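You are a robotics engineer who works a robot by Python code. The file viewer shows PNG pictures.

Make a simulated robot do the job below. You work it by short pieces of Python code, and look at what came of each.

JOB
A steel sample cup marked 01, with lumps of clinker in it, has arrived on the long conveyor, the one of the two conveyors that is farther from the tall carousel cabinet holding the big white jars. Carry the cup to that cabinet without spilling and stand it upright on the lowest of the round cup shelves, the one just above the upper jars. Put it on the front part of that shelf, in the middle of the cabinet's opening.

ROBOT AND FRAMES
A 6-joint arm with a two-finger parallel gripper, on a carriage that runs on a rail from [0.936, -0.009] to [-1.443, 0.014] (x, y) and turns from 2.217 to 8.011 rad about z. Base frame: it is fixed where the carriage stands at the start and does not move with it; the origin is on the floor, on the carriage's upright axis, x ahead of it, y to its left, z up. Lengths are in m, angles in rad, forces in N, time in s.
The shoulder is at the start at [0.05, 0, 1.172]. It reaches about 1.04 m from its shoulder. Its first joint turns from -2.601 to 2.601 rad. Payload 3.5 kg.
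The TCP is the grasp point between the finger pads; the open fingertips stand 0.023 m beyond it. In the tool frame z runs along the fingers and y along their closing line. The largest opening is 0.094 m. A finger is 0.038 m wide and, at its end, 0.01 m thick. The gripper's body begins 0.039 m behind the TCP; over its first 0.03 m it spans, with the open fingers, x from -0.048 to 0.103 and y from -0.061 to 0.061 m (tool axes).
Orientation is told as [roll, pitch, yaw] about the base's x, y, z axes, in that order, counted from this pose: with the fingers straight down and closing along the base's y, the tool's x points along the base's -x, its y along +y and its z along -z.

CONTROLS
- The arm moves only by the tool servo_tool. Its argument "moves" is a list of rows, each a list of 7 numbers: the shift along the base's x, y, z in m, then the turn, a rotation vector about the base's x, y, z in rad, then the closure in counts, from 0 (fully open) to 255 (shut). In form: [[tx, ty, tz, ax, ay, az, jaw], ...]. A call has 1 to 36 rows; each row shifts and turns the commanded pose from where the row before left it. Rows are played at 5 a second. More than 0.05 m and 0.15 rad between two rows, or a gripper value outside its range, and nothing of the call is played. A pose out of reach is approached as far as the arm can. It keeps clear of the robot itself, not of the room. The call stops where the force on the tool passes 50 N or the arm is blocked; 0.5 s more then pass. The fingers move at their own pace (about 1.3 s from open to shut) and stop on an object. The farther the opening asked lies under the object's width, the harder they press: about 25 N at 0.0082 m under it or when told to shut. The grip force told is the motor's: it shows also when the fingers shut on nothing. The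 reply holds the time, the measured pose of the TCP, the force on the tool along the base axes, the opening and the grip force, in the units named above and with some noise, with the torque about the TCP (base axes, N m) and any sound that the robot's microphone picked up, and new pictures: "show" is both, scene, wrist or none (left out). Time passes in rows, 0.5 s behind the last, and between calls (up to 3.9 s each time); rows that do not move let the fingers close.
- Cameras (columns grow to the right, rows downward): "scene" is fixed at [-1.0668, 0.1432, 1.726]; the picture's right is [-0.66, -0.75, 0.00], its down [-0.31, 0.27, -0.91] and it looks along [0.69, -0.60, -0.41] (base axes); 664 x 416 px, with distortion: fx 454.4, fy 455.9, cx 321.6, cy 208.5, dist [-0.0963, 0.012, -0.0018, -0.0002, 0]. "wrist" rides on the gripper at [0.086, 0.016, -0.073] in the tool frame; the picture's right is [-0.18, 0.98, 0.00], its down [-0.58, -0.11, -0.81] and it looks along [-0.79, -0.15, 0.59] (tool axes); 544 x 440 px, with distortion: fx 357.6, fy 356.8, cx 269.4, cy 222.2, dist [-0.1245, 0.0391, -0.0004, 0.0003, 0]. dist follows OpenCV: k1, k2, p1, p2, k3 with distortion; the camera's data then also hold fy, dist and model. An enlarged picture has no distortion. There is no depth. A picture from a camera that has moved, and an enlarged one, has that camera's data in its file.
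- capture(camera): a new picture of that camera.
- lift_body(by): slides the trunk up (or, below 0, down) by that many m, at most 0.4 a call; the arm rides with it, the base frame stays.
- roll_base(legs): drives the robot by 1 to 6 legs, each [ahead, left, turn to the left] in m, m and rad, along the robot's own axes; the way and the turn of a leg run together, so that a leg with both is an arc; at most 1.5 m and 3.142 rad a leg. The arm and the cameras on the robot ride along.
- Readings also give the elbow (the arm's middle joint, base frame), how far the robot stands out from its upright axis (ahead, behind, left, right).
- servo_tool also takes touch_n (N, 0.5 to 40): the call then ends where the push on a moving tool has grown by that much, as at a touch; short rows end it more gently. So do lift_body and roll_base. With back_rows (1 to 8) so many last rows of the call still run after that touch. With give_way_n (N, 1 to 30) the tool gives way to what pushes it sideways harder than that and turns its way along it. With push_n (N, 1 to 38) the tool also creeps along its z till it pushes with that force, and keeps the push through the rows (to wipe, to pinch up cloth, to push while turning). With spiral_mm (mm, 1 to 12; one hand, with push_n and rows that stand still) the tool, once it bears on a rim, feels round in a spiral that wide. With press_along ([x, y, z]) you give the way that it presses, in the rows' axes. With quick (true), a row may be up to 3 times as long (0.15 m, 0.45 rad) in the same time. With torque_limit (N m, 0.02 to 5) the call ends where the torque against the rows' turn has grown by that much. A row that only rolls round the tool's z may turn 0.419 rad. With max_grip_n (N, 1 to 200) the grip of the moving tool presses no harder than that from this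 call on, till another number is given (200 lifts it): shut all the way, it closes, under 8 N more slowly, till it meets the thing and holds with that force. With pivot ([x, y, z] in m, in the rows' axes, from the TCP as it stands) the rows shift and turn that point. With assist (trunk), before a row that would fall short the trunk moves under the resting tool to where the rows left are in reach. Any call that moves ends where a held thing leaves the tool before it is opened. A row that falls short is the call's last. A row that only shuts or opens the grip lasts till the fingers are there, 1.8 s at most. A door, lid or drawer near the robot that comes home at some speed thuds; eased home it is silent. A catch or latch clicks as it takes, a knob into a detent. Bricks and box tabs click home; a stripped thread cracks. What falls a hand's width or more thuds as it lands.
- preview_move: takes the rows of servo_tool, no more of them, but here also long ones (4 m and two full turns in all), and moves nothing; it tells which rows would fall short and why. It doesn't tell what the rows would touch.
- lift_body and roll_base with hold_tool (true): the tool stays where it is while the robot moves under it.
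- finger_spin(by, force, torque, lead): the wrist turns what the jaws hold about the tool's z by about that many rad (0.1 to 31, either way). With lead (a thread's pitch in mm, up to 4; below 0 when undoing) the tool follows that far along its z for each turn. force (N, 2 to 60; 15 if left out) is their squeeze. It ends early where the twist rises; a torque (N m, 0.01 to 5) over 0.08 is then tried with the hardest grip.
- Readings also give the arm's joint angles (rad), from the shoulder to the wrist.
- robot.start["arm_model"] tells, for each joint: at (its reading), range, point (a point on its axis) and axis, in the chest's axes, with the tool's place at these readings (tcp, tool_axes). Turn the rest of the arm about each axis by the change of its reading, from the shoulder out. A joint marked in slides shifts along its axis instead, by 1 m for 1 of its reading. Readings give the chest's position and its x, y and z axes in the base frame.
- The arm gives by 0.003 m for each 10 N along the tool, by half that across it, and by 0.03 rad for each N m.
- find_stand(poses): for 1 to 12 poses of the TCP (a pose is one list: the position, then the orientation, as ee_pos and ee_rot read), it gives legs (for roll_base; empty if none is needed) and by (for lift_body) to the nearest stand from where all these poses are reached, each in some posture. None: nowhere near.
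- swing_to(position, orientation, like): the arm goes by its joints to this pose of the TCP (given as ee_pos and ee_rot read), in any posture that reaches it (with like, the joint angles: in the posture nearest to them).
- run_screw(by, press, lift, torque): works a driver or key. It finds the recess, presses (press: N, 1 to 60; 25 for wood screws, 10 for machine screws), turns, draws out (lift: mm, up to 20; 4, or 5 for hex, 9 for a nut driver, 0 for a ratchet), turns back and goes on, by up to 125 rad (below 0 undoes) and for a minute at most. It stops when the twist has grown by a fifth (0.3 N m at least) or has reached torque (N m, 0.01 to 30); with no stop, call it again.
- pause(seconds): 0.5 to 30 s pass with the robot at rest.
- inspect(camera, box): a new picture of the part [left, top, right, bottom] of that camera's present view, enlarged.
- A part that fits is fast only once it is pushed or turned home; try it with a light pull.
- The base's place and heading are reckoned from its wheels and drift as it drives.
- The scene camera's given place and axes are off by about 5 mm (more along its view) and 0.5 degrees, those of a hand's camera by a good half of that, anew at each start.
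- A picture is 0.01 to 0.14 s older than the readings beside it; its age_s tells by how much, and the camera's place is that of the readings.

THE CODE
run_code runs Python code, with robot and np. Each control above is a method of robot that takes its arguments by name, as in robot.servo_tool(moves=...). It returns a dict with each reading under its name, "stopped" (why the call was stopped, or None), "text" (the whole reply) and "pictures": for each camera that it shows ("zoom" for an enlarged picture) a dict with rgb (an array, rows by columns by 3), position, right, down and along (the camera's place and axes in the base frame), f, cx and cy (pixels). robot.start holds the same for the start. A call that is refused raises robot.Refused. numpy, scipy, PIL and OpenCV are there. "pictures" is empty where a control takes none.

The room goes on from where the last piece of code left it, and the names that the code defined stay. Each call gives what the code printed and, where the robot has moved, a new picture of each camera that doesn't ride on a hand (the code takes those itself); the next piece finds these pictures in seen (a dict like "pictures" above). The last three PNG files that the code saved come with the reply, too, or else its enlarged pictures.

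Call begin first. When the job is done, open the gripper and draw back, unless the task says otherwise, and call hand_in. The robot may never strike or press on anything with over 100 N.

Request:
begin()

```text
The code runs in /workdir/runs/start0.
clock: 0.0
ee_pos: [0.1039, -0.5231, 1.0004]
ee_rot: [0.0, -0.001, 0.002]
force: [1.2, -0.1, -1.0]
ft_torque: [0.0, -0.01, -0.02]
width: 0.0938
grasp_force: 0.2
joint angles: [1.468, 0.0, 0.063, 0.063, 0.0, -1.571, -1.468]
elbow: [0.0914, -0.4233, 1.1708]
trunk travel left (down, up): [-0.697, 0.273]
robot x, y, heading: [-0.0013, -0.0003, 0.002]
stands out: [1.148, 1.655, 0.22, 0.584]
chest position: [0.0001, -0.0002, 1.1725]
chest axes: [[1.0, 0.0, 0.0], [0.0, 1.0, 0.0], [0.0, 0.0, 1.0]]
at 0 s; pictures: scene
```

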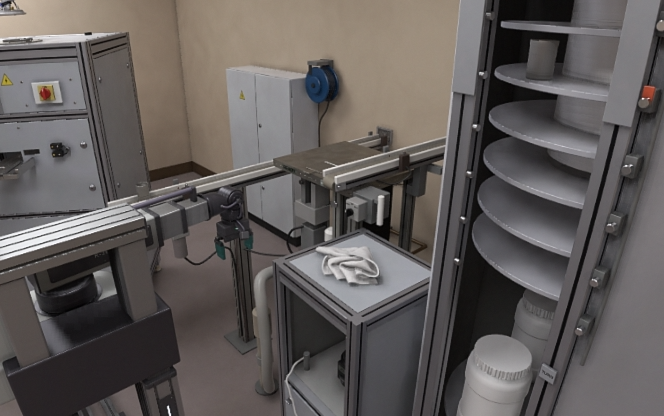

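```python
import json
for k,v in robot.start.items():
    if k!='pictures': print(k, ':', v)
print(robot.start['pictures'].keys())
r=robot.capture(camera='wrist')
print(r['text'])
from PIL import Image
Image.fromarray(r['pictures']['wrist']['rgb']).save('w.png')
print({k:v for k,v in r['pictures']['wrist'].items() if k!='rgb'})
s=robot.capture(camera='scene')
Image.fromarray(s['pictures']['scene']['rgb']).resize((1328,832),Image.LANCZOS).save('s.png')
print({k:v for k,v in s['pictures']['scene'].items() if k!='rgb'})
```

```text
stopped : None
text : clock: 0.0
ee_pos: [0.1039, -0.5231, 1.0004]
ee_rot: [0.0, -0.001, 0.002]
force: [1.2, -0.1, -1.0]
ft_torque: [0.0, -0.01, -0.02]
width: 0.0938
grasp_force: 0.2
joint angles: [1.468, 0.0, 0.063, 0.063, 0.0, -1.571, -1.468]
elbow: [0.0914, -0.4233, 1.1708]
trunk travel left (down, up): [-0.697, 0.273]
robot x, y, heading: [-0.0013, -0.0003, 0.002]
stands out: [1.148, 1.655, 0.22, 0.584]
chest position: [0.0001, -0.0002, 1.1725]
chest axes: [[1.0, 0.0, 0.0], [0.0, 1.0, 0.0], [0.0, 0.0, 1.0]]
clock : 0.0
ee_pos : [0.1039, -0.5231, 1.0004]
ee_rot : [0.0, -0.001, 0.002]
force : [1.2, -0.1, -1.0]
ft_torque : [0.0, -0.01, -0.02]
width : 0.0938
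grasp_force : 0.2
joint angles : [1.468, 0.0, 0.063, 0.063, 0.0, -1.571, -1.468]
elbow : [0.0914, -0.4233, 1.1708]
trunk travel left (down, up) : [-0.697, 0.273]
robot x, y, heading : [-0.0013, -0.0003, 0.002]
stands out : [1.148, 1.655, 0.22, 0.584]
chest position : [0.0001, -0.0002, 1.1725]
chest axes : [[1.0, 0.0, 0.0], [0.0, 1.0, 0.0], [0.0, 0.0, 1.0]]
arm_model : {'at': [1.46712, 0.0, 0.06266, 0.06266, -0.00035, -1.5708, -1.46712], 'range': [[-2.56563, 2.56563], [0.0, 0.0], [0.0, 0.24435], [0.0, 0.24435], [-2.86234, 2.86234], [-2.00713, 2.00713], [-3.00197, 3.00197]], 'point': [[0.05, 0.0, -0.11], [0.05, 0.0, 0.0], [0.0855, -0.3409, 0.0], [0.094, -0.4232, 0.0], [0.094, -0.4232, 0.0], [0.1044, -0.5226, 0.0], [0.1044, -0.5226, -0.065]], 'axis': [[0.0, 0.0, -1.0], [0.0, 0.0, 0.0], [0.1035, -0.9946, 0.0], [0.1035, -0.9946, 0.0], [0.1035, -0.9946, 0.0], [-0.9946, -0.1035, 0.0003], [-0.0003, -0.0001, -1.0]], 'slides': [False, False, True, True, False, False, False], 'tcp': [0.1043, -0.5226, -0.172], 'tool_axes': [[-1.0, 0.0001, 0.0003], [0.0001, 1.0, -0.0001], [-0.0003, -0.0001, -1.0]]}
dict_keys(['scene', 'wrist'])
taken
{'position': array([ 0.0187, -0.5052,  1.0715]), 'right': array([ 1.837e-01,  9.830e-01, -5.000e-04]), 'down': array([ 0.5817, -0.1083,  0.8062]), 'along': array([ 0.7924, -0.1484, -0.5917]), 'f': 357.6, 'cx': 269.4, 'cy': 222.2, 'fy': 356.8, 'dist': array([-0.1245,  0.0391, -0.0004,  0.0003,  0.    ]), 'model': 'radial', 'age_s': 0.014}
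{'position': array([-1.0668,  0.1432,  1.726 ]), 'right': array([-0.6601, -0.7512,  0.    ]), 'down': array([-0.3065,  0.2693, -0.913 ]), 'along': array([ 0.6858, -0.6026, -0.408 ]), 'f': 454.4, 'cx': 321.6, 'cy': 208.5, 'fy': 455.9, 'dist': array([-0.0963,  0.012 , -0.0018, -0.0002,  0.    ]), 'model': 'radial', 'age_s': 0.026}
at 0 s; pictures: w.png, s.png
```

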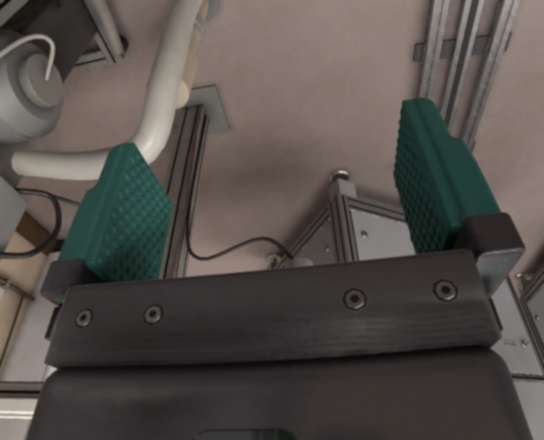

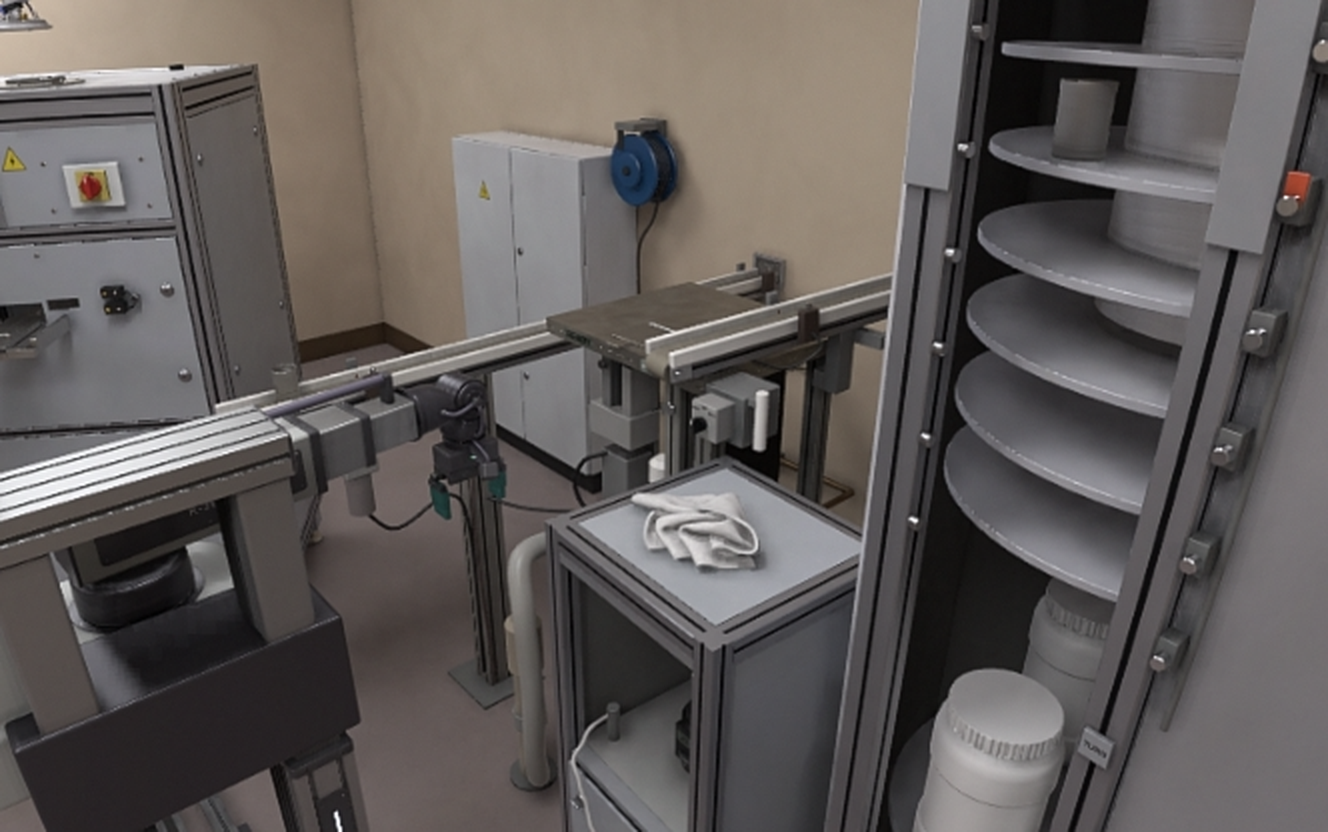

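```python
def zoom(cam,box,name):
    r=robot.inspect(camera=cam,box=box)
    p=r['pictures']['zoom']
    Image.fromarray(p['rgb']).save(name)
    print(name,p['rgb'].shape,{k:v for k,v in p.items() if k!='rgb'})
    return p
z1=zoom('scene',[100,160,210,230],'z1.png')
z2=zoom('scene',[90,110,460,330],'z2.png')
z3=zoom('scene',[420,150,664,416],'z3.png')
```

```text
z1.png (415, 664, 3) {'position': array([-1.0668,  0.1432,  1.726 ]), 'right': array([-0.6601, -0.7512,  0.    ]), 'down': array([-0.3065,  0.2693, -0.913 ]), 'along': array([ 0.6858, -0.6026, -0.408 ]), 'f': 2629.3, 'cx': 1313.3, 'cy': 285.9, 'age_s': 0.026}
z2.png (415, 664, 3) {'position': array([-1.0668,  0.1432,  1.726 ]), 'right': array([-0.6601, -0.7512,  0.    ]), 'down': array([-0.3065,  0.2693, -0.913 ]), 'along': array([ 0.6858, -0.6026, -0.408 ]), 'f': 793.0, 'cx': 418.0, 'cy': 185.9, 'age_s': 0.026}
z3.png (415, 664, 3) {'position': array([-1.0668,  0.1432,  1.726 ]), 'right': array([-0.6601, -0.7512,  0.    ]), 'down': array([-0.3065,  0.2693, -0.913 ]), 'along': array([ 0.6858, -0.6026, -0.408 ]), 'f': 656.9, 'cx': 122.2, 'cy': 88.6, 'age_s': 0.026}
at 0 s; pictures: z1.png, z2.png, z3.png
```

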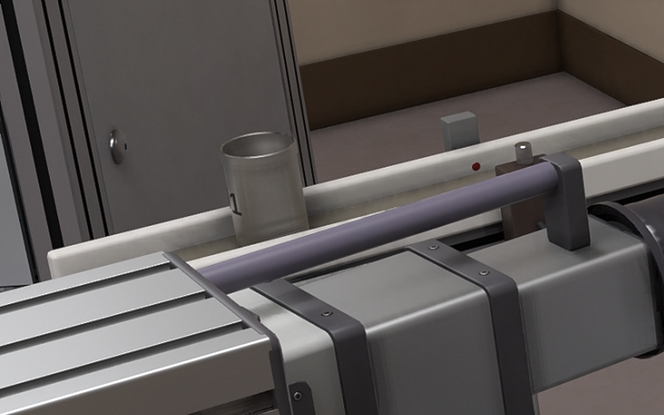

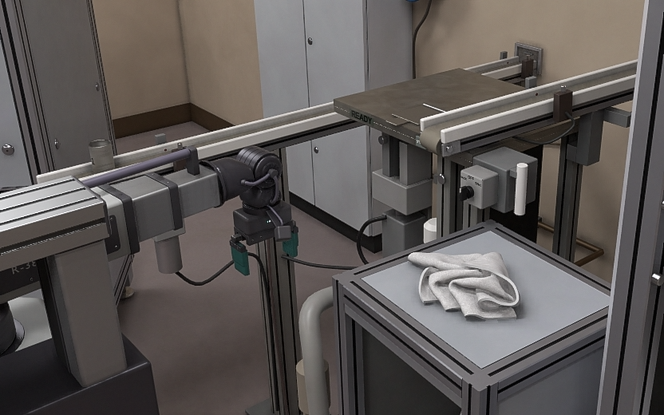

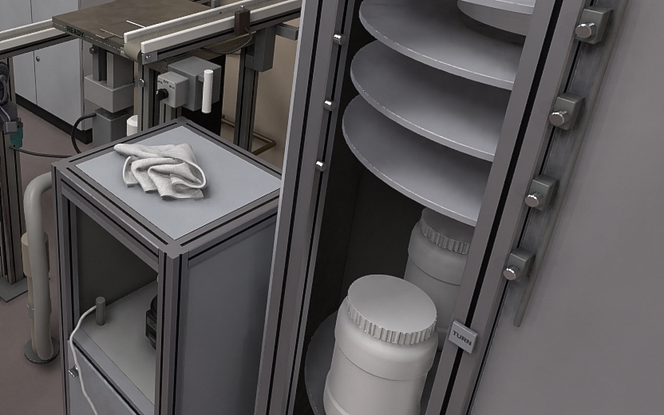

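```python
import cv2
from scipy.spatial.transform import Rotation as Rot
np.set_printoptions(precision=4,suppress=True)
def K(p):
    return np.array([[p['f'],0,p['cx']],[0,p.get('fy',p['f']),p['cy']],[0,0,1.]])
def D(p): return np.array(p.get('dist',np.zeros(5)),float)
def Rc(p):
    M=np.array([p['right'],p['down'],p['along']],float)
    u,s,vt=np.linalg.svd(M); return u@vt
def proj(p,X):
    X=np.atleast_2d(np.array(X,float))
    c=(X-np.array(p['position']))@Rc(p).T
    uv,_=cv2.projectPoints(c,np.zeros(3),np.zeros(3),K(p),D(p))
    return uv.reshape(-1,2)
def ray(p,uv):
    n=cv2.undistortPointsIter(np.array([[uv]],float),K(p),D(p),None,None,(cv2.TERM_CRITERIA_COUNT|cv2.TERM_CRITERIA_EPS,50,1e-9)).ravel()
    d=Rc(p).T@np.array([n[0],n[1],1.]); return np.array(p['position'],float),d/np.linalg.norm(d)
def atz(p,uv,z):
    o,d=ray(p,uv); return o+d*(z-o[2])/d[2]
def tri(*obs):
    A=np.zeros((3,3));b=np.zeros(3);rs=[]
    for p,uv in obs:
        o,d=ray(p,uv);M=np.eye(3)-np.outer(d,d);A+=M;b+=M@o;rs.append((o,M))
    X=np.linalg.solve(A,b)
    return X,[round(float(np.linalg.norm(M@(X-o))),4) for o,M in rs]
S0=s['pictures']['scene']
im=cv2.resize(S0['rgb'],None,fx=2,fy=2,interpolation=cv2.INTER_CUBIC)
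pts={'sh':[0.05,0,1.172],'wr':[0.104,-0.5226,1.172],'tcp':[0.104,-0.523,1.0],'axis1':[0,0,1.0],'axis.8':[0,0,0.8],'axis.5':[0,0,.5],'el':[0.0914,-0.4233,1.17]}
for k,X in pts.items():
    u=proj(S0,X)[0]*2+0.5
    print(k,u/2)
    cv2.circle(im,tuple(int(a) for a in u),4,(255,0,0),-1);cv2.putText(im,k,(int(u[0])+5,int(u[1])),0,0.5,(255,255,0),1)
Image.fromarray(im).save('o.png')
for z in (0.85,0.9,0.95,1.0,1.05): print(z,atz(z1,(270,235),z))
for z in (0.9,1.0,1.1,1.2): print(z,atz(S0,(473,240),z),atz(S0,(555,298),z))
for z in (0,): print(atz(S0,(243,343),z),atz(S0,(266,388),z))
```

```text
sh [ 65.1938 259.548 ]
wr [235.5078 198.4385]
tcp [239.7045 246.4062]
axis1 [ 86.6907 326.0067]
axis.8 [103.8722 384.2943]
axis.5 [126.3585 456.0597]
el [209.4655 208.7216]
0.85 [ 1.0735 -0.552   0.85  ]
0.9 [ 0.9513 -0.5123  0.9   ]
0.95 [ 0.8291 -0.4727  0.95  ]
1.0 [ 0.707 -0.433  1.   ]
1.05 [ 0.5848 -0.3933  1.05  ]
0.9 [-0.2937 -1.3215  0.9   ] [-0.6858 -1.1736  0.9   ]
1.0 [-0.3873 -1.1442  1.    ] [-0.7319 -1.0141  1.    ]
1.1 [-0.4809 -0.9668  1.1   ] [-0.7781 -0.8547  1.1   ]
1.2 [-0.5745 -0.7895  1.2   ] [-0.8242 -0.6953  1.2   ]
[ 0.7324 -0.8468  0.    ] [ 0.371  -0.7506  0.    ]
at 0 s; pictures: o.png
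```

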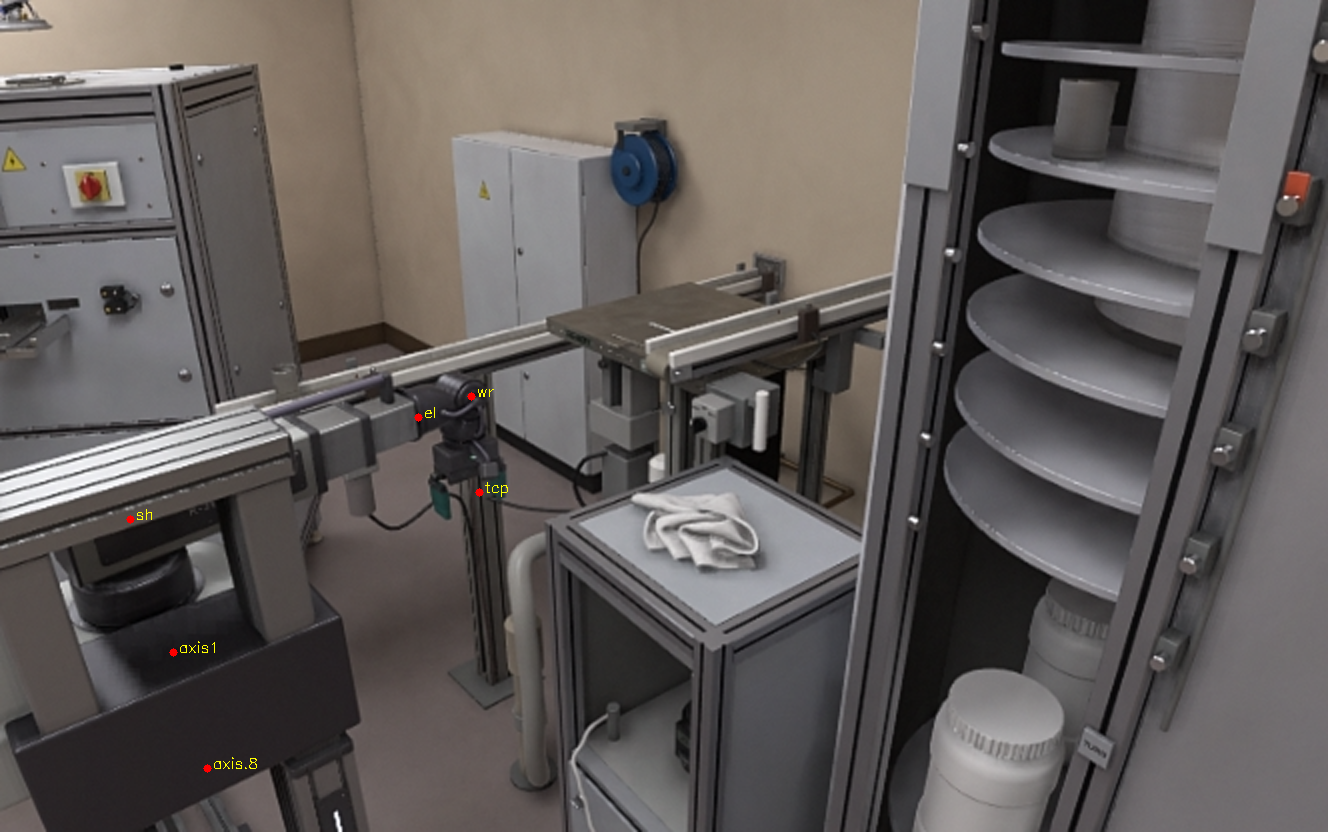

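```python
R0=np.diag([-1.,1,-1])
ST={'r':robot.start,'jaw':0}
def Rof(e): return Rot.from_euler('xyz',e).as_matrix()@R0
def eof(R): return Rot.from_matrix(R@R0.T).as_euler('xyz')
def upd(r,pr=True):
    ST['r']=r
    if pr:
        print('t',r['clock'],'pos',r['ee_pos'],'rot',r['ee_rot'],'F',r['force'],'T',r['ft_torque'],'w',r['width'],'g',r['grasp_force'],'q',r['joint angles'],'base',r['robot x, y, heading'],'chest',r['chest position'],'stopped',r['stopped'])
        extra=[l for l in r['text'].split('\n') if l.split(':')[0] not in ('clock','ee_pos','ee_rot','force','ft_torque','width','grasp_force','joint angles','elbow','trunk travel left (down, up)','robot x, y, heading','stands out','chest position','chest axes')]
        if extra: print('  extra:',extra)
    return r
def cur():
    r=ST['r']; return np.array(r['ee_pos'],float),Rof(r['ee_rot'])
def rows_to(P,R,step=0.03,astep=0.1,jaw=None,start=None,smooth=False):
    p0,R0_=cur() if start is None else start
    if R is None: R=R0_
    dp=np.array(P,float)-p0; rv=Rot.from_matrix(R@R0_.T).as_rotvec()
    n=max(1,int(np.ceil(max(np.linalg.norm(dp)/step,np.linalg.norm(rv)/astep))))
    j=ST['jaw'] if jaw is None else jaw
    if smooth:
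        n=int(np.ceil(n*1.58))+1
        s=0.5-0.5*np.cos(np.pi*np.arange(n+1)/n); w=np.diff(s)
    else: w=np.ones(n)/n
    return [[*(dp*a).tolist(),*(rv*a).tolist(),j] for a in w]
def run(rows,pr=True,**kw):
    for i in range(0,len(rows),36):
        r=robot.servo_tool(moves=rows[i:i+36],**kw)
        ST['jaw']=rows[min(i+35,len(rows)-1)][6]
        upd(r,pr and (i+36>=len(rows) or r['stopped'] is not None))
        if r['stopped']: break
    return r
def prev(rows):
    print(robot.preview_move(moves=rows[:36])['text'])
def goto(P,R=None,step=0.03,astep=0.1,smooth=False,**kw):
    return run(rows_to(P,R,step,astep,smooth=smooth),**kw)
PICS={}
def snap(name,cam='wrist',scale=2,rot=False):
    p=robot.capture(camera=cam)['pictures'][cam]; PICS[name]=p
    im=Image.fromarray(p['rgb']).resize((p['rgb'].shape[1]*scale,p['rgb'].shape[0]*scale),Image.LANCZOS)
    im.save(name+'.png'); return p
r=upd(robot.lift_body(by=0.15))
print(r['text'])
p,R=cur()
W=p-0.172*R[:,2]
Rn=Rof([0,-0.7,0])
rows=rows_to(W+0.172*Rn[:,2],Rn)
prev(rows)
```

```text
t 2.2 pos [0.1052, -0.5233, 1.1501] rot [0.0, -0.001, 0.002] F [-0.1, 0.1, 0.8] T [-0.03, -0.02, 0.0] w 0.0938 g 0.1 q [1.468, 0.0, 0.063, 0.063, 0.0, -1.571, -1.466] base [-0.0013, -0.0003, 0.002] chest [0.0004, 0.0001, 1.3211] stopped None
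clock: 2.2
ee_pos: [0.1052, -0.5233, 1.1501]
ee_rot: [0.0, -0.001, 0.002]
force: [-0.1, 0.1, 0.8]
ft_torque: [-0.03, -0.02, 0.0]
width: 0.0938
grasp_force: 0.1
joint angles: [1.468, 0.0, 0.063, 0.063, 0.0, -1.571, -1.466]
elbow: [0.0936, -0.4226, 1.323]
trunk travel left (down, up): [-0.847, 0.123]
robot x, y, heading: [-0.0013, -0.0003, 0.002]
stands out: [1.148, 1.655, 0.22, 0.584]
chest position: [0.0004, 0.0001, 1.3211]
chest axes: [[1.0, 0.0, 0.0], [0.0, 1.0, 0.0], [0.0, 0.0, 1.0]]
would fall short: row 1, 2, 3, 4 (row 1: the arm can't take that pose from this posture; short by 0.013 m and 0.07 rad; another posture of the arm reaches the last pose; with assist the robot looks for a place from which the rows are in reach)
at 2 s; pictures: scene
```

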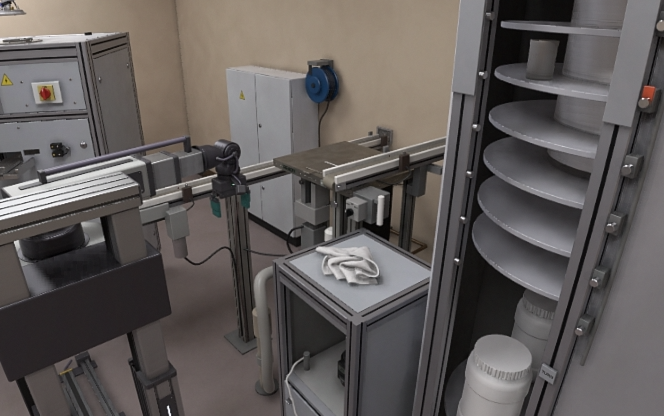

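```python
LW=0.172
def rows_w(Wn,Rn,step=0.03,astep=0.1,jaw=None,smooth=False,start=None):
    p0,Ra=cur() if start is None else start
    W0=p0-LW*Ra[:,2]
    if Wn is None: Wn=W0
    Wn=np.array(Wn,float)
    rv=Rot.from_matrix(Rn@Ra.T).as_rotvec()
    n=max(1,int(np.ceil(max((np.linalg.norm(Wn-W0)+LW*np.linalg.norm(np.cross(rv,Ra[:,2])))/step,np.linalg.norm(rv)/astep))))
    if smooth:
        n=int(np.ceil(n*1.58))+1; s=0.5-0.5*np.cos(np.pi*np.arange(n+1)/n)
    else: s=np.arange(n+1)/n
    j=ST['jaw'] if jaw is None else jaw
    rows=[];pp=p0
    for a,b in zip(s[:-1],s[1:]):
        Rk=Rot.from_rotvec(rv*b).as_matrix()@Ra
        pk=W0+(Wn-W0)*b+LW*Rk[:,2]
        rows.append([*(pk-pp).tolist(),*(rv*(b-a)).tolist(),j]);pp=pk
    return rows
rows=rows_w(None,Rn); prev(rows)
prev([[0,0,0.01,0,0,0,0]]*8)
prev([[0,0,-0.01,0,0,0,0]]*8)
prev([[0.02,0,0,0,0,0,0]]*8)
prev([[0,-0.02,0,0,0,0,0]]*8)
prev([[0,0,0,0,0,0.1,0]]*8)
```

```text
every row is in reach
would fall short: row 1, 2, 3, 4, 5, 6, 7, 8 (row 1: the arm can't take that pose from this posture; short by 0.01 m and 0.0 rad; no clear posture reaches the last pose from here; with assist the robot looks for a place from which the rows are in reach)
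would fall short: row 1, 2, 3, 4, 5, 6, 7, 8 (row 1: the arm can't take that pose from this posture; short by 0.01 m and 0.0 rad; no clear posture reaches the last pose from here; with assist the robot looks for a place from which the rows are in reach)
every row is in reach
every row is in reach
every row is in reach
at 2 s; pictures: scene
```

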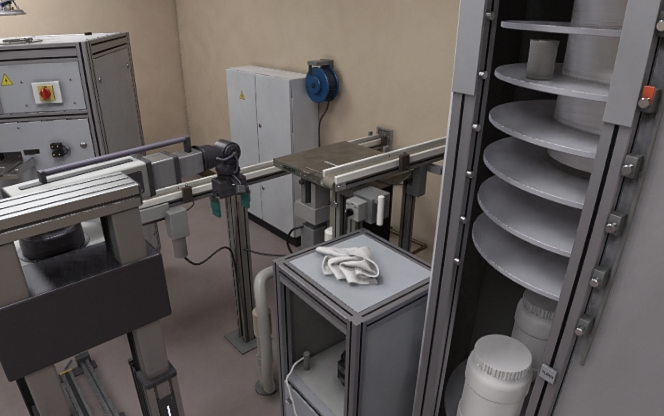

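```python
r=run(rows_w(None,Rof([0,-0.7,0])))
p=snap('w1')
```

```text
t 4.1 pos [0.2146, -0.5231, 1.189] rot [0.008, -0.694, -0.003] F [0.8, 0.4, -0.4] T [-0.01, 0.0, -0.01] w 0.0938 g 0.1 q [1.468, 0.0, 0.063, 0.063, 0.695, -1.508, -1.489] base [-0.0013, -0.0003, 0.002] chest [0.0004, 0.0002, 1.3215] stopped None
  extra: ["joints allow a turn about the tool's z of: [4.363, -1.396]"]
at 4 s; pictures: scene, w1.png
```

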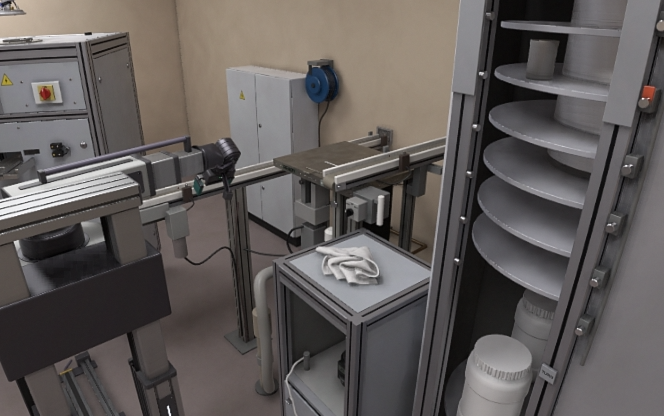

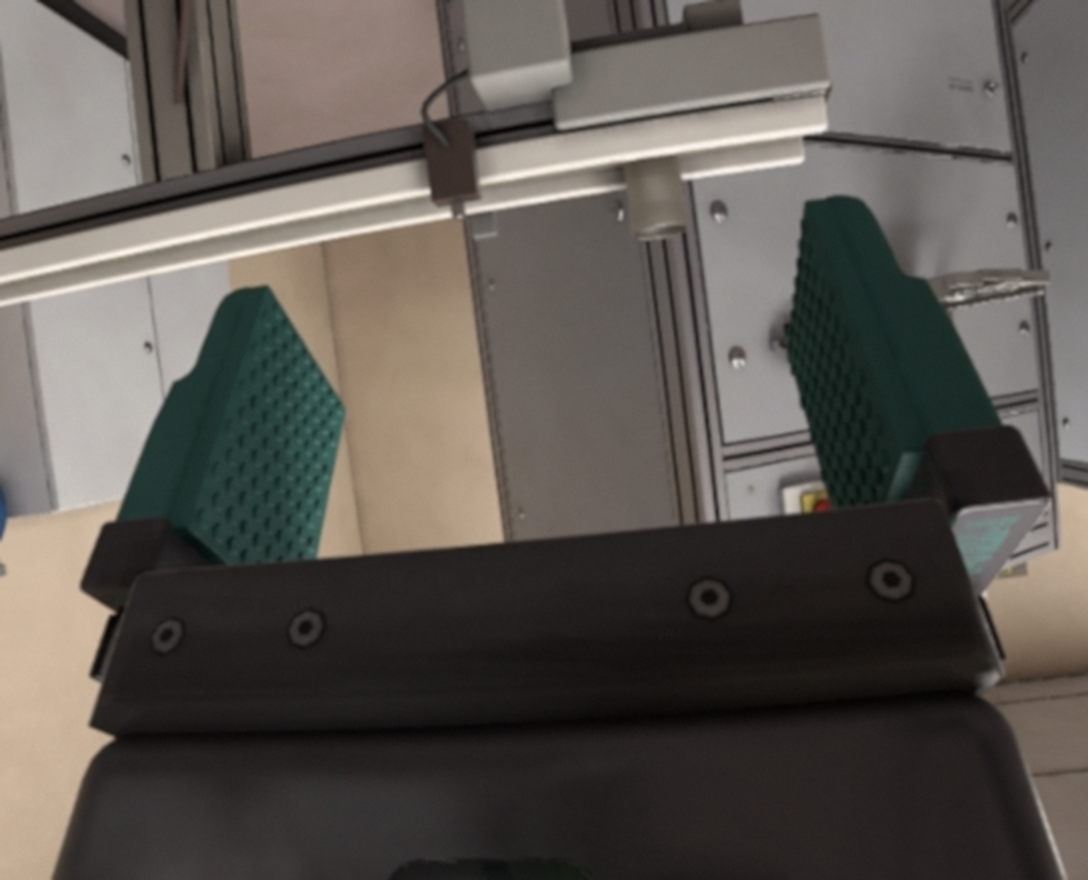

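```python
zw=zoom('wrist',[280,40,430,140],'z4.png')
print(tri((z1,(257,145)),(PICS['w1'],(660/2-.25,233/2-.25))))
```

```text
z4.png (442, 544, 3) {'position': array([ 0.1009, -0.5041,  1.1895]), 'right': array([0.1406, 0.9823, 0.1234]), 'down': array([-0.0718, -0.1142,  0.9909]), 'along': array([ 0.9875, -0.1482,  0.0545]), 'f': 1224.6, 'cx': -36.5, 'cy': 692.6, 'age_s': 0.038}
(array([ 0.8004, -0.4662,  1.0359]), [0.003, 0.003])
at 4 s; pictures: z4.png
```

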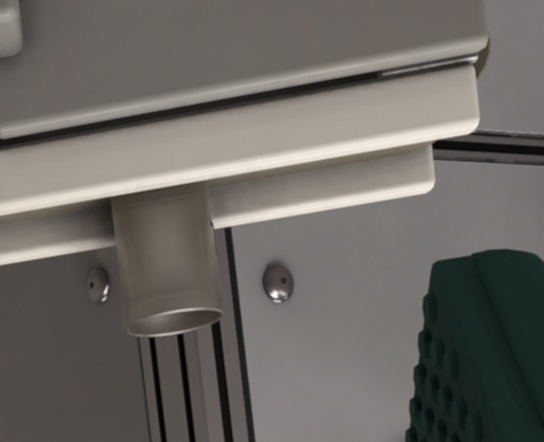

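```python
def xform(p,scale=1,flip=False):
    q=dict(p); rgb=p['rgb']; H,W=rgb.shape[:2]
    q['fy']=p.get('fy',p['f'])
    if flip:
        rgb=rgb[::-1,::-1]; q['right']=-np.array(p['right']); q['down']=-np.array(p['down'])
        q['cx']=W-1-p['cx']; q['cy']=H-1-p['cy']
        d=D(p).copy(); d[2:4]*=-1; q['dist']=d
    if scale!=1:
        rgb=np.array(Image.fromarray(np.ascontiguousarray(rgb)).resize((W*scale,H*scale),Image.LANCZOS))
        q['f']*=scale;q['fy']*=scale;q['cx']=(q['cx']+.5)*scale-.5;q['cy']=(q['cy']+.5)*scale-.5
    q['rgb']=np.ascontiguousarray(rgb); return q
def snap(name,cam='wrist',scale=2,flip=None):
    p=robot.capture(camera=cam)['pictures'][cam]
    if flip is None: flip=p['down'][2]>0
    q=xform(p,scale,flip); q['flip']=flip; PICS[name]=q
    Image.fromarray(q['rgb']).save(name+'.png'); return q
def zoom(cam,box,name,flip=False,scale=2):
    # box in native px of the (possibly flipped) view
    W,H=(544,440) if cam=='wrist' else (664,416)
    if flip: box=[W-box[2],H-box[3],W-box[0],H-box[1]]
    p=robot.inspect(camera=cam,box=[int(b) for b in box])['pictures']['zoom']
    q=xform(p,scale,flip); PICS[name]=q
    Image.fromarray(q['rgb']).save(name+'.png'); return q
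r=run(rows_w(None,Rof([0,0,0]),astep=0.13))
r=run(rows_w(None,Rof([0,0,-2.65]),astep=0.14))
rows=rows_w(None,Rof([0,-0.7,-2.65]));prev(rows)
r=run(rows)
p=snap('w2')
```

```text
t 6.0 pos [0.1042, -0.5251, 1.1509] rot [-0.005, -0.008, 0.001] F [0.4, -0.3, 0.3] T [0.0, 0.02, 0.0] w 0.0938 g 0.0 q [1.47, 0.0, 0.063, 0.063, 0.009, -1.564, -1.471] base [-0.0013, -0.0003, 0.002] chest [0.0004, 0.0002, 1.3214] stopped None
  extra: ["joints allow a turn about the tool's z of: [4.363, -1.396]"]
t 10.3 pos [0.1033, -0.5232, 1.1489] rot [-0.005, 0.002, -2.653] F [-0.9, -0.3, 1.3] T [0.0, 0.0, 0.02] w 0.0938 g 0.1 q [1.47, 0.0, 0.063, 0.063, 0.0, -1.574, 1.183] base [-0.0013, -0.0003, 0.002] chest [0.0004, 0.0002, 1.3214] stopped None
  extra: ["joints allow a turn about the tool's z of: [1.745, -4.189]"]
every row is in reach
t 12.4 pos [0.0055, -0.5753, 1.1903] rot [0.005, -0.692, -2.649] F [0.4, -0.1, -0.3] T [-0.01, 0.0, -0.03] w 0.0938 g 0.1 q [1.471, 0.0, 0.063, 0.063, -0.653, -1.319, 1.264] base [-0.0013, -0.0003, 0.002] chest [-0.0001, -0.0004, 1.3235] stopped None
  extra: ["joints allow a turn about the tool's z of: [1.745, -4.189]"]
at 12 s; pictures: scene, w2.png
```

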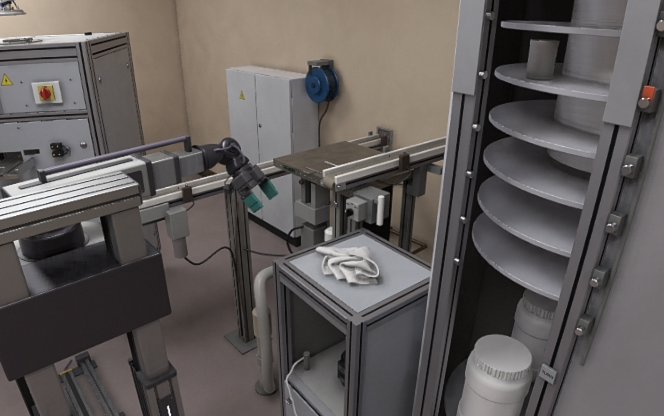

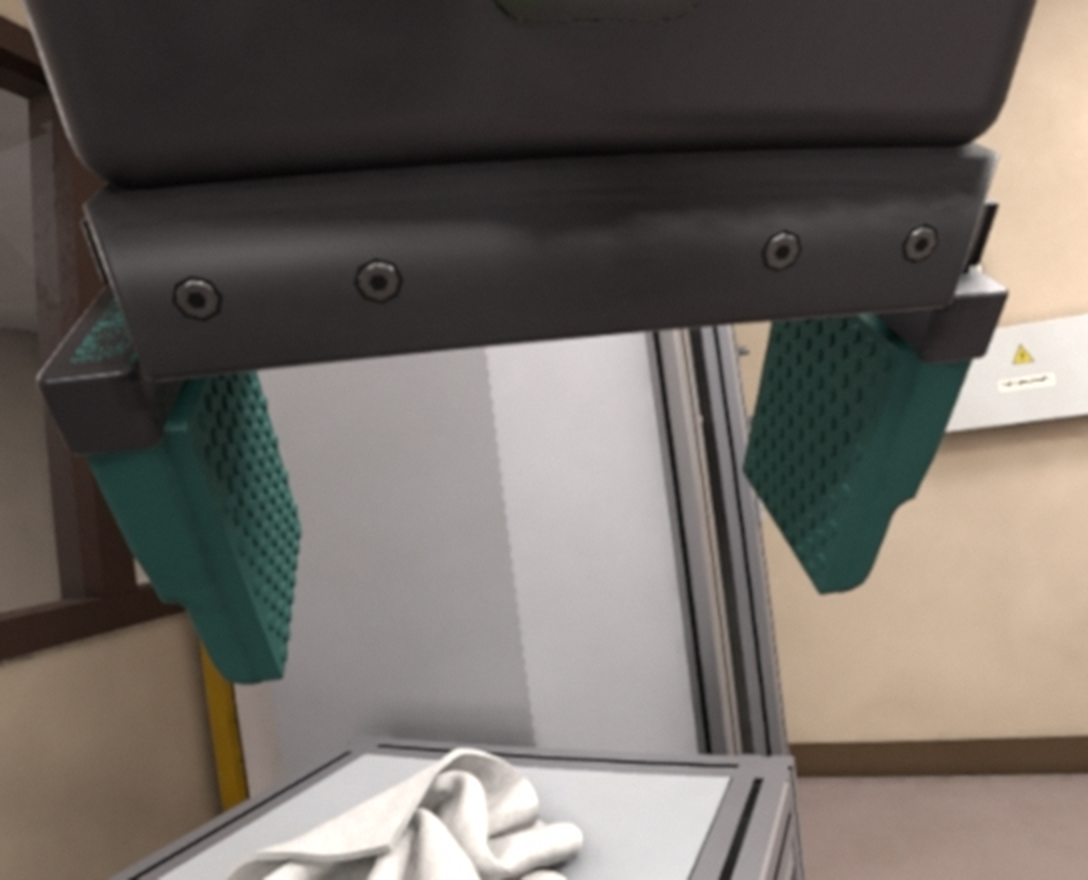

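```python
S2=xform(S0,2)
def tri2(a,b):
    (o1,d1),(o2,d2)=ray(*a),ray(*b)
    t=np.linalg.solve(np.array([d1[:2],-d2[:2]]).T,(o2-o1)[:2]); return o1+t[0]*d1,o2+t[1]*d2
W2=PICS['w2']
print('post',tri2((S2,(862,500)),(W2,(765,600))))
print('post',tri2((S2,(905,190)),(W2,(735,330))))
print('stand front -x corner',tri((S2,(712,645)),(W2,(793,760))))
for uv in [(712,645),(548,522),(725,458)]:
    for z in (0.95,1.0,1.05): print(uv,atz(S2,uv,z))
for uv in [(793,760),(370,740)]:
    for z in (0.95,1.0,1.05): print(uv,atz(W2,uv,z))
```

```text
post (array([-0.5866, -0.5891,  1.2525]), array([-0.5866, -0.5891,  1.042 ]))
post (array([-0.5996, -0.5848,  1.5808]), array([-0.5996, -0.5848,  1.304 ]))
stand front -x corner (array([-0.3995, -0.566 ,  0.9653]), [0.0024, 0.0024])
(712, 645) [-0.3868 -0.577   0.95  ]
(712, 645) [-0.4306 -0.5306  1.    ]
(712, 645) [-0.4744 -0.4842  1.05  ]
(548, 522) [ 0.0228 -0.6016  0.95  ]
(548, 522) [-0.0474 -0.5536  1.    ]
(548, 522) [-0.1176 -0.5056  1.05  ]
(725, 458) [-0.0063 -0.9949  0.95  ]
(725, 458) [-0.0747 -0.9215  1.    ]
(725, 458) [-0.143  -0.8482  1.05  ]
(793, 760) [-0.4383 -0.5704  0.95  ]
(793, 760) [-0.3236 -0.5632  1.    ]
(793, 760) [-0.2088 -0.556   1.05  ]
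(370, 740) [-0.4639 -0.9631  0.95  ]
(370, 740) [-0.3438 -0.8741  1.    ]
(370, 740) [-0.2238 -0.7852  1.05  ]
at 12 s; pictures: none, as the robot has not moved
```

```python
def base():
    return np.array(ST['r']['robot x, y, heading'],float)
def wrist():
    p,R=cur(); return p-LW*R[:,2]
r=run(rows_w(None,Rof([0,0,-2.65]),astep=0.13))
W=wrist()
rows=rows_w([0.05,-0.42,W[2]],Rof([0,0,-2.0]),astep=0.13);prev(rows);r=run(rows)
W=wrist()
rows=rows_w([0.05-0.15,-0.40,W[2]],Rof([0,0,-1.57]),astep=0.13);prev(rows);r=run(rows)
W=wrist()
rows=rows_w([0.05-0.32,-0.28,W[2]],Rof([0,0,-1.57]),astep=0.13);prev(rows);r=run(rows)
print(r['text'])
```

```text
t 14.2 pos [0.1006, -0.5228, 1.1504] rot [-0.002, -0.007, -2.645] F [0.5, 0.3, -0.2] T [-0.02, -0.01, -0.01] w 0.0938 g 0.1 q [1.47, 0.0, 0.063, 0.063, -0.007, -1.571, 1.176] base [-0.0013, -0.0003, 0.002] chest [-0.0001, -0.0005, 1.323] stopped None
  extra: ["joints allow a turn about the tool's z of: [0.0, 0.0]"]
every row is in reach
t 15.7 pos [0.0535, -0.42, 1.1496] rot [0.006, -0.001, -2.001] F [0.3, -0.9, -0.1] T [0.0, -0.01, -0.04] w 0.0938 g 0.0 q [1.569, 0.0, 0.01, 0.01, 0.003, -1.567, 0.433] base [-0.0013, -0.0003, 0.002] chest [-0.0003, -0.0012, 1.3212] stopped None
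  extra: ["joints allow a turn about the tool's z of: [0.0, 0.0]"]
every row is in reach
t 17.6 pos [-0.1021, -0.4011, 1.1497] rot [-0.006, -0.004, -1.568] F [0.4, 0.0, 0.8] T [0.01, 0.0, -0.02] w 0.0938 g 0.0 q [1.932, 0.0, 0.014, 0.014, -0.003, -1.567, -0.365] base [-0.0013, -0.0003, 0.002] chest [-0.0004, -0.001, 1.3212] stopped None
  extra: ["joints allow a turn about the tool's z of: [0.0, 0.0]"]
would fall short: row 1, 2, 3, 4, 5, 6, 7 (row 1: the arm would meet the robot's body; short by 0.03 m and 0.0 rad; no clear posture reaches the last pose from here; with assist the robot looks for a place from which the rows are in reach)
t 17.9 pos [-0.1021, -0.4016, 1.1497] rot [-0.004, 0.002, -1.571] F [0.3, -0.6, -0.1] T [-0.02, 0.0, 0.01] w 0.0938 g 0.1 q [1.932, 0.0, 0.014, 0.014, -0.003, -1.571, -0.36] base [-0.0013, -0.0003, 0.002] chest [-0.0004, -0.001, 1.3212] stopped None
  extra: ["out of reach, approached as far as the arm can: row 1 (row 1: the arm would meet the robot's body; short by 0.029 m and 0.0 rad)", "joints allow a turn about the tool's z of: [3.316, -2.618]"]
clock: 17.9
ee_pos: [-0.1021, -0.4016, 1.1497]
ee_rot: [-0.004, 0.002, -1.571]
force: [0.3, -0.6, -0.1]
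ft_torque: [-0.02, 0.0, 0.01]
width: 0.0938
grasp_force: 0.1
joint angles: [1.932, 0.0, 0.014, 0.014, -0.003, -1.571, -0.36]
elbow: [-0.0689, -0.3065, 1.3248]
out of reach, approached as far as the arm can: row 1 (row 1: the arm would meet the robot's body; short by 0.029 m and 0.0 rad)
joints allow a turn about the tool's z of: [3.316, -2.618]
trunk travel left (down, up): [-0.847, 0.123]
robot x, y, heading: [-0.0013, -0.0003, 0.002]
stands out: [1.148, 1.655, 0.22, 0.449]
chest position: [-0.0004, -0.001, 1.3212]
chest axes: [[1.0, 0.0, 0.0], [0.0, 1.0, -0.0001], [0.0, 0.0001, 1.0]]
at 18 s; pictures: scene
```

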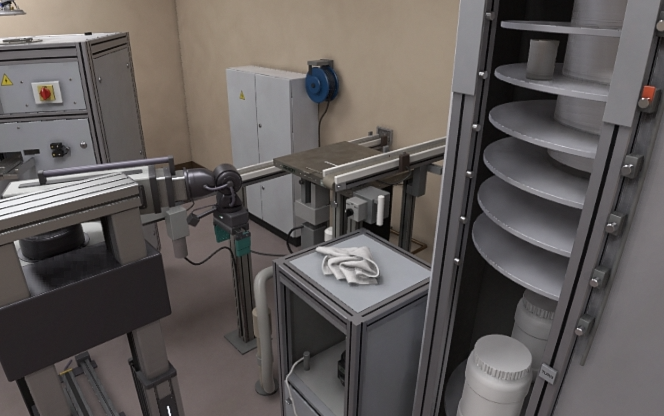

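```python
def arc_rows(ang,rad,Rn,step=0.03,astep=0.12,smooth=False):
    # wrist in polar coordinates about the shoulder
    p0,Ra=cur(); W0=p0-LW*Ra[:,2]
    c=np.array(ST['r']['chest position'])+0.05*np.array(ST['r']['chest axes'][0])
    a0=np.arctan2(W0[1]-c[1],W0[0]-c[0]); r0=np.hypot(*(W0-c)[:2])
    rv=Rot.from_matrix(Rn@Ra.T).as_rotvec()
    L=abs(ang-a0)*max(rad,r0)+abs(rad-r0)+LW*np.linalg.norm(np.cross(rv,Ra[:,2]))
    n=max(1,int(np.ceil(max(L/step,np.linalg.norm(rv)/astep))))
    if smooth:
        n=int(np.ceil(n*1.58))+1; s=0.5-0.5*np.cos(np.pi*np.arange(n+1)/n)
    else: s=np.arange(n+1)/n
    rows=[];pp=p0
    for a,b in zip(s[:-1],s[1:]):
        Rk=Rot.from_rotvec(rv*b).as_matrix()@Ra
        an=a0+(ang-a0)*b; rr=r0+(rad-r0)*b
        pk=np.array([c[0]+rr*np.cos(an),c[1]+rr*np.sin(an),W0[2]])+LW*Rk[:,2]
        rows.append([*(pk-pp).tolist(),*(rv*(b-a)).tolist(),ST['jaw']]);pp=pk
    return rows
rows=arc_rows(-0.75,0.42,Rof([0,0,-1.57]));prev(rows);r=run(rows)
print(r['stands out'])
r=upd(robot.roll_base(legs=[[-0.6,0,0]]))
rows=rows_w(None,Rof([0,-0.6,-2.2]));prev(rows);r=run(rows)
p=snap('w3')
```

```text
every row is in reach
t 22.0 pos [0.3561, -0.2871, 1.1495] rot [-0.006, 0.0, -1.576] F [0.6, 0.2, 0.3] T [0.0, -0.01, -0.03] w 0.0938 g 0.1 q [0.75, 0.0, 0.01, 0.01, -0.003, -1.574, 0.824] base [-0.0013, -0.0003, 0.002] chest [-0.0005, -0.0013, 1.3212] stopped None
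  extra: ["joints allow a turn about the tool's z of: [2.094, -3.84]"]
[1.148, 1.655, 0.22, 0.339]
t 25.5 pos [-0.2381, -0.2816, 1.1492] rot [-0.004, 0.001, -1.572] F [0.2, 0.4, 0.0] T [0.0, -0.02, -0.01] w 0.0938 g 0.1 q [0.75, 0.0, 0.01, 0.01, -0.002, -1.574, 0.822] base [-0.6, 0.0039, 0.005] chest [-0.5954, 0.0047, 1.322] stopped None
every row is in reach
t 27.7 pos [-0.2968, -0.3597, 1.1808] rot [0.001, -0.601, -2.202] F [0.0, -0.5, 1.0] T [0.0, 0.01, 0.04] w 0.0938 g 0.1 q [0.75, 0.0, 0.01, 0.01, -0.597, -1.503, 1.473] base [-0.6005, 0.0039, 0.005] chest [-0.5975, 0.0055, 1.3222] stopped None
  extra: ["joints allow a turn about the tool's z of: [1.396, -4.363]"]
at 28 s; pictures: scene, w3.png
```

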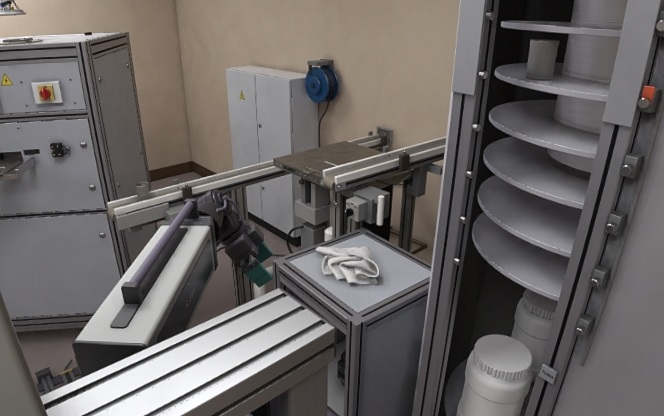

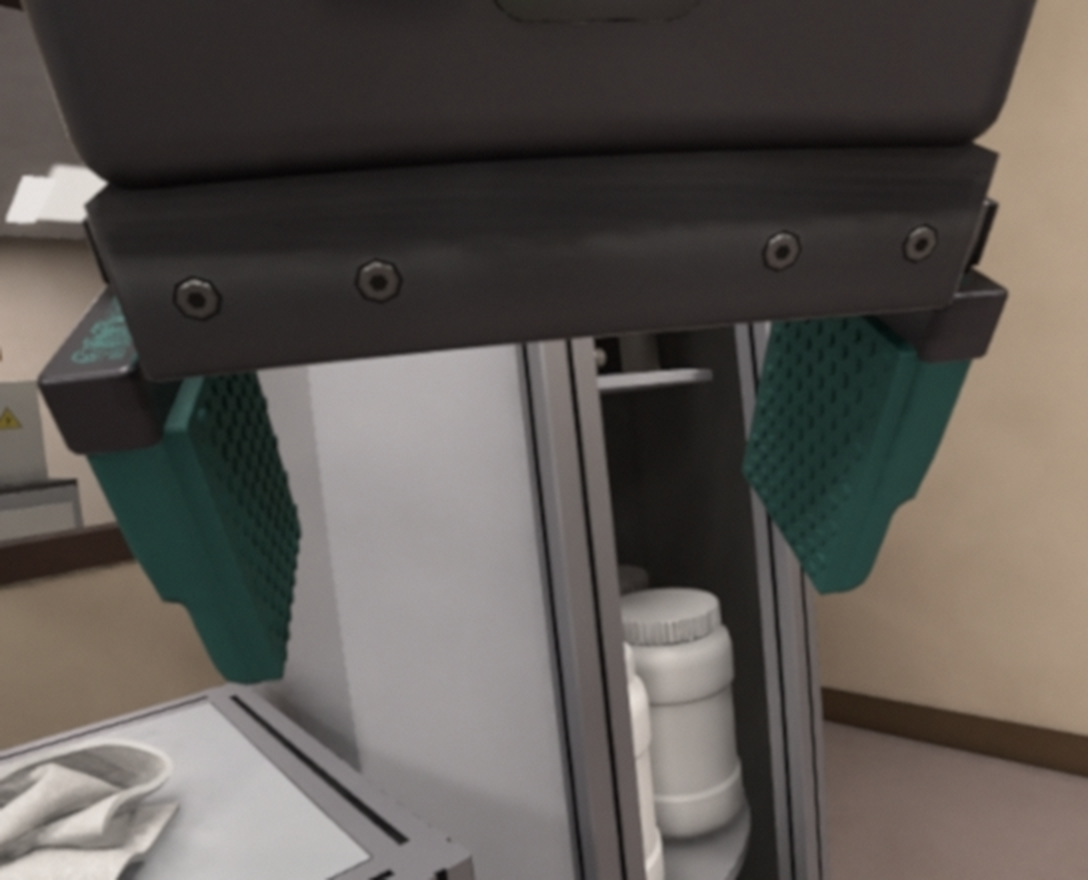

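```python
rows=rows_w(None,Rof([0,-0.45,-1.45]));prev(rows);r=run(rows)
r=upd(robot.roll_base(legs=[[-0.5,0,0]]))
p=snap('w4')
```

```text
every row is in reach
t 29.7 pos [-0.2291, -0.3568, 1.1664] rot [-0.001, -0.447, -1.446] F [-0.3, -0.1, 0.6] T [-0.01, 0.02, 0.01] w 0.0938 g 0.1 q [0.752, 0.0, 0.01, 0.01, -0.298, -1.232, 0.747] base [-0.6004, 0.0039, 0.005] chest [-0.5976, 0.0056, 1.3221] stopped None
  extra: ["joints allow a turn about the tool's z of: [2.269, -3.665]"]
t 32.8 pos [-0.735, -0.3511, 1.1673] rot [-0.001, -0.447, -1.447] F [0.0, 0.1, 0.1] T [-0.01, -0.01, -0.05] w 0.0938 g 0.1 q [0.75, 0.0, 0.01, 0.01, -0.298, -1.234, 0.749] base [-1.104, 0.0141, 0.001] chest [-1.1024, 0.0107, 1.3218] stopped None
at 33 s; pictures: scene, w4.png
```

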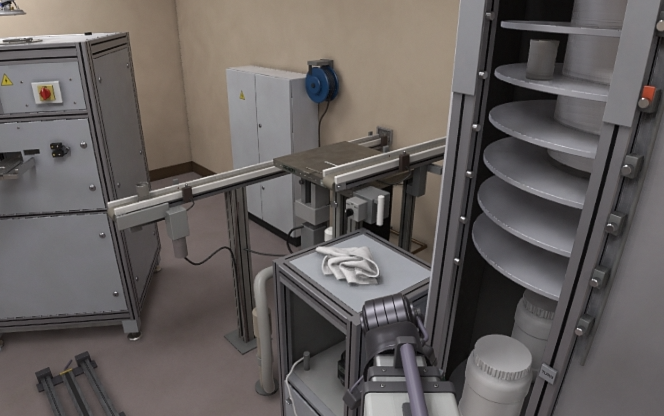

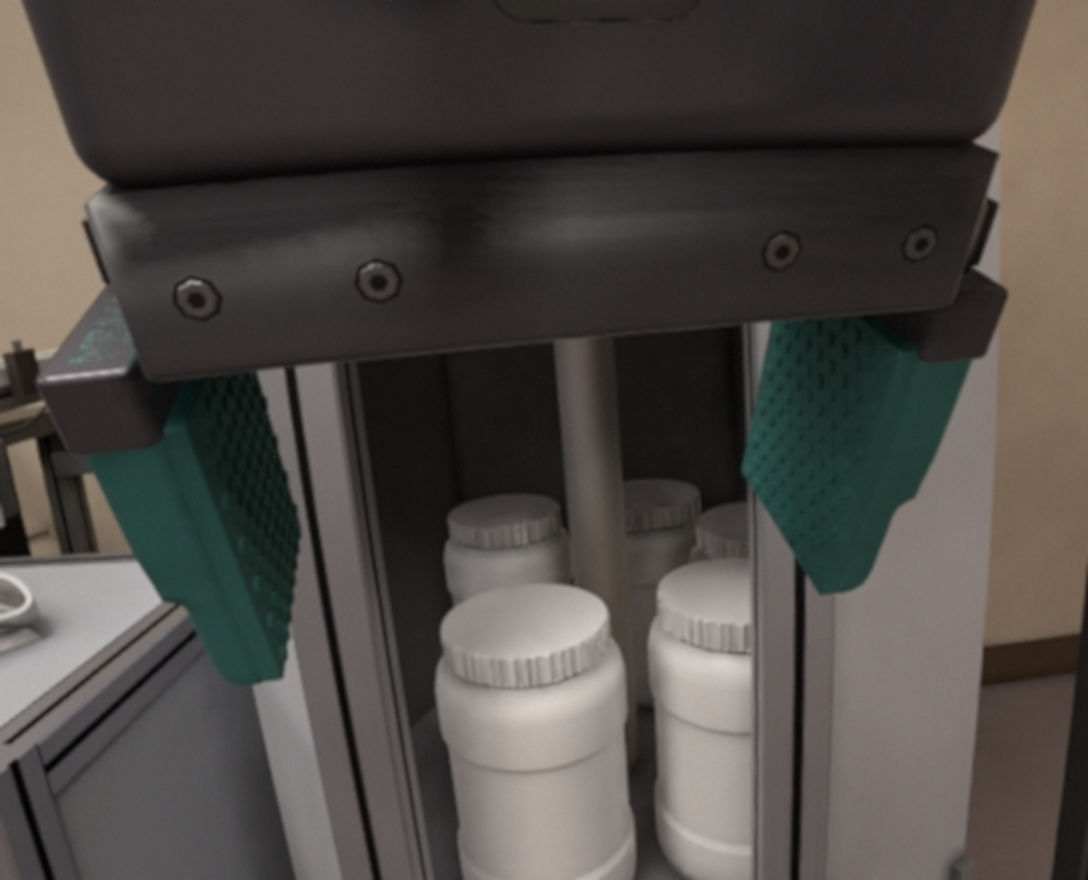

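```python
rows=rows_w(None,Rof([0,-0.8,-1.45]));prev(rows);r=run(rows)
p=snap('w5')
r=upd(robot.lift_body(by=0.11))
p=snap('w6')
SC=snap('s1','scene')
zz=zoom('scene',[95,165,215,245],'zc')
```

```text
every row is in reach
t 33.9 pos [-0.7319, -0.3981, 1.2027] rot [0.003, -0.796, -1.454] F [0.1, 0.4, -0.5] T [-0.03, 0.0, 0.01] w 0.0938 g 0.0 q [0.754, 0.0, 0.01, 0.01, -0.579, -0.988, 0.874] base [-1.1045, 0.0141, 0.001] chest [-1.1037, 0.0116, 1.323] stopped None
  extra: ["joints allow a turn about the tool's z of: [2.094, -3.84]"]
t 35.7 pos [-0.7306, -0.3983, 1.313] rot [0.003, -0.801, -1.452] F [0.5, 0.1, -0.5] T [-0.01, 0.0, 0.0] w 0.0938 g 0.0 q [0.752, 0.0, 0.01, 0.01, -0.585, -0.986, 0.878] base [-1.1045, 0.0141, 0.001] chest [-1.1033, 0.0107, 1.4323] stopped None
at 36 s; pictures: scene, w6.png, s1.png, zc.png
```

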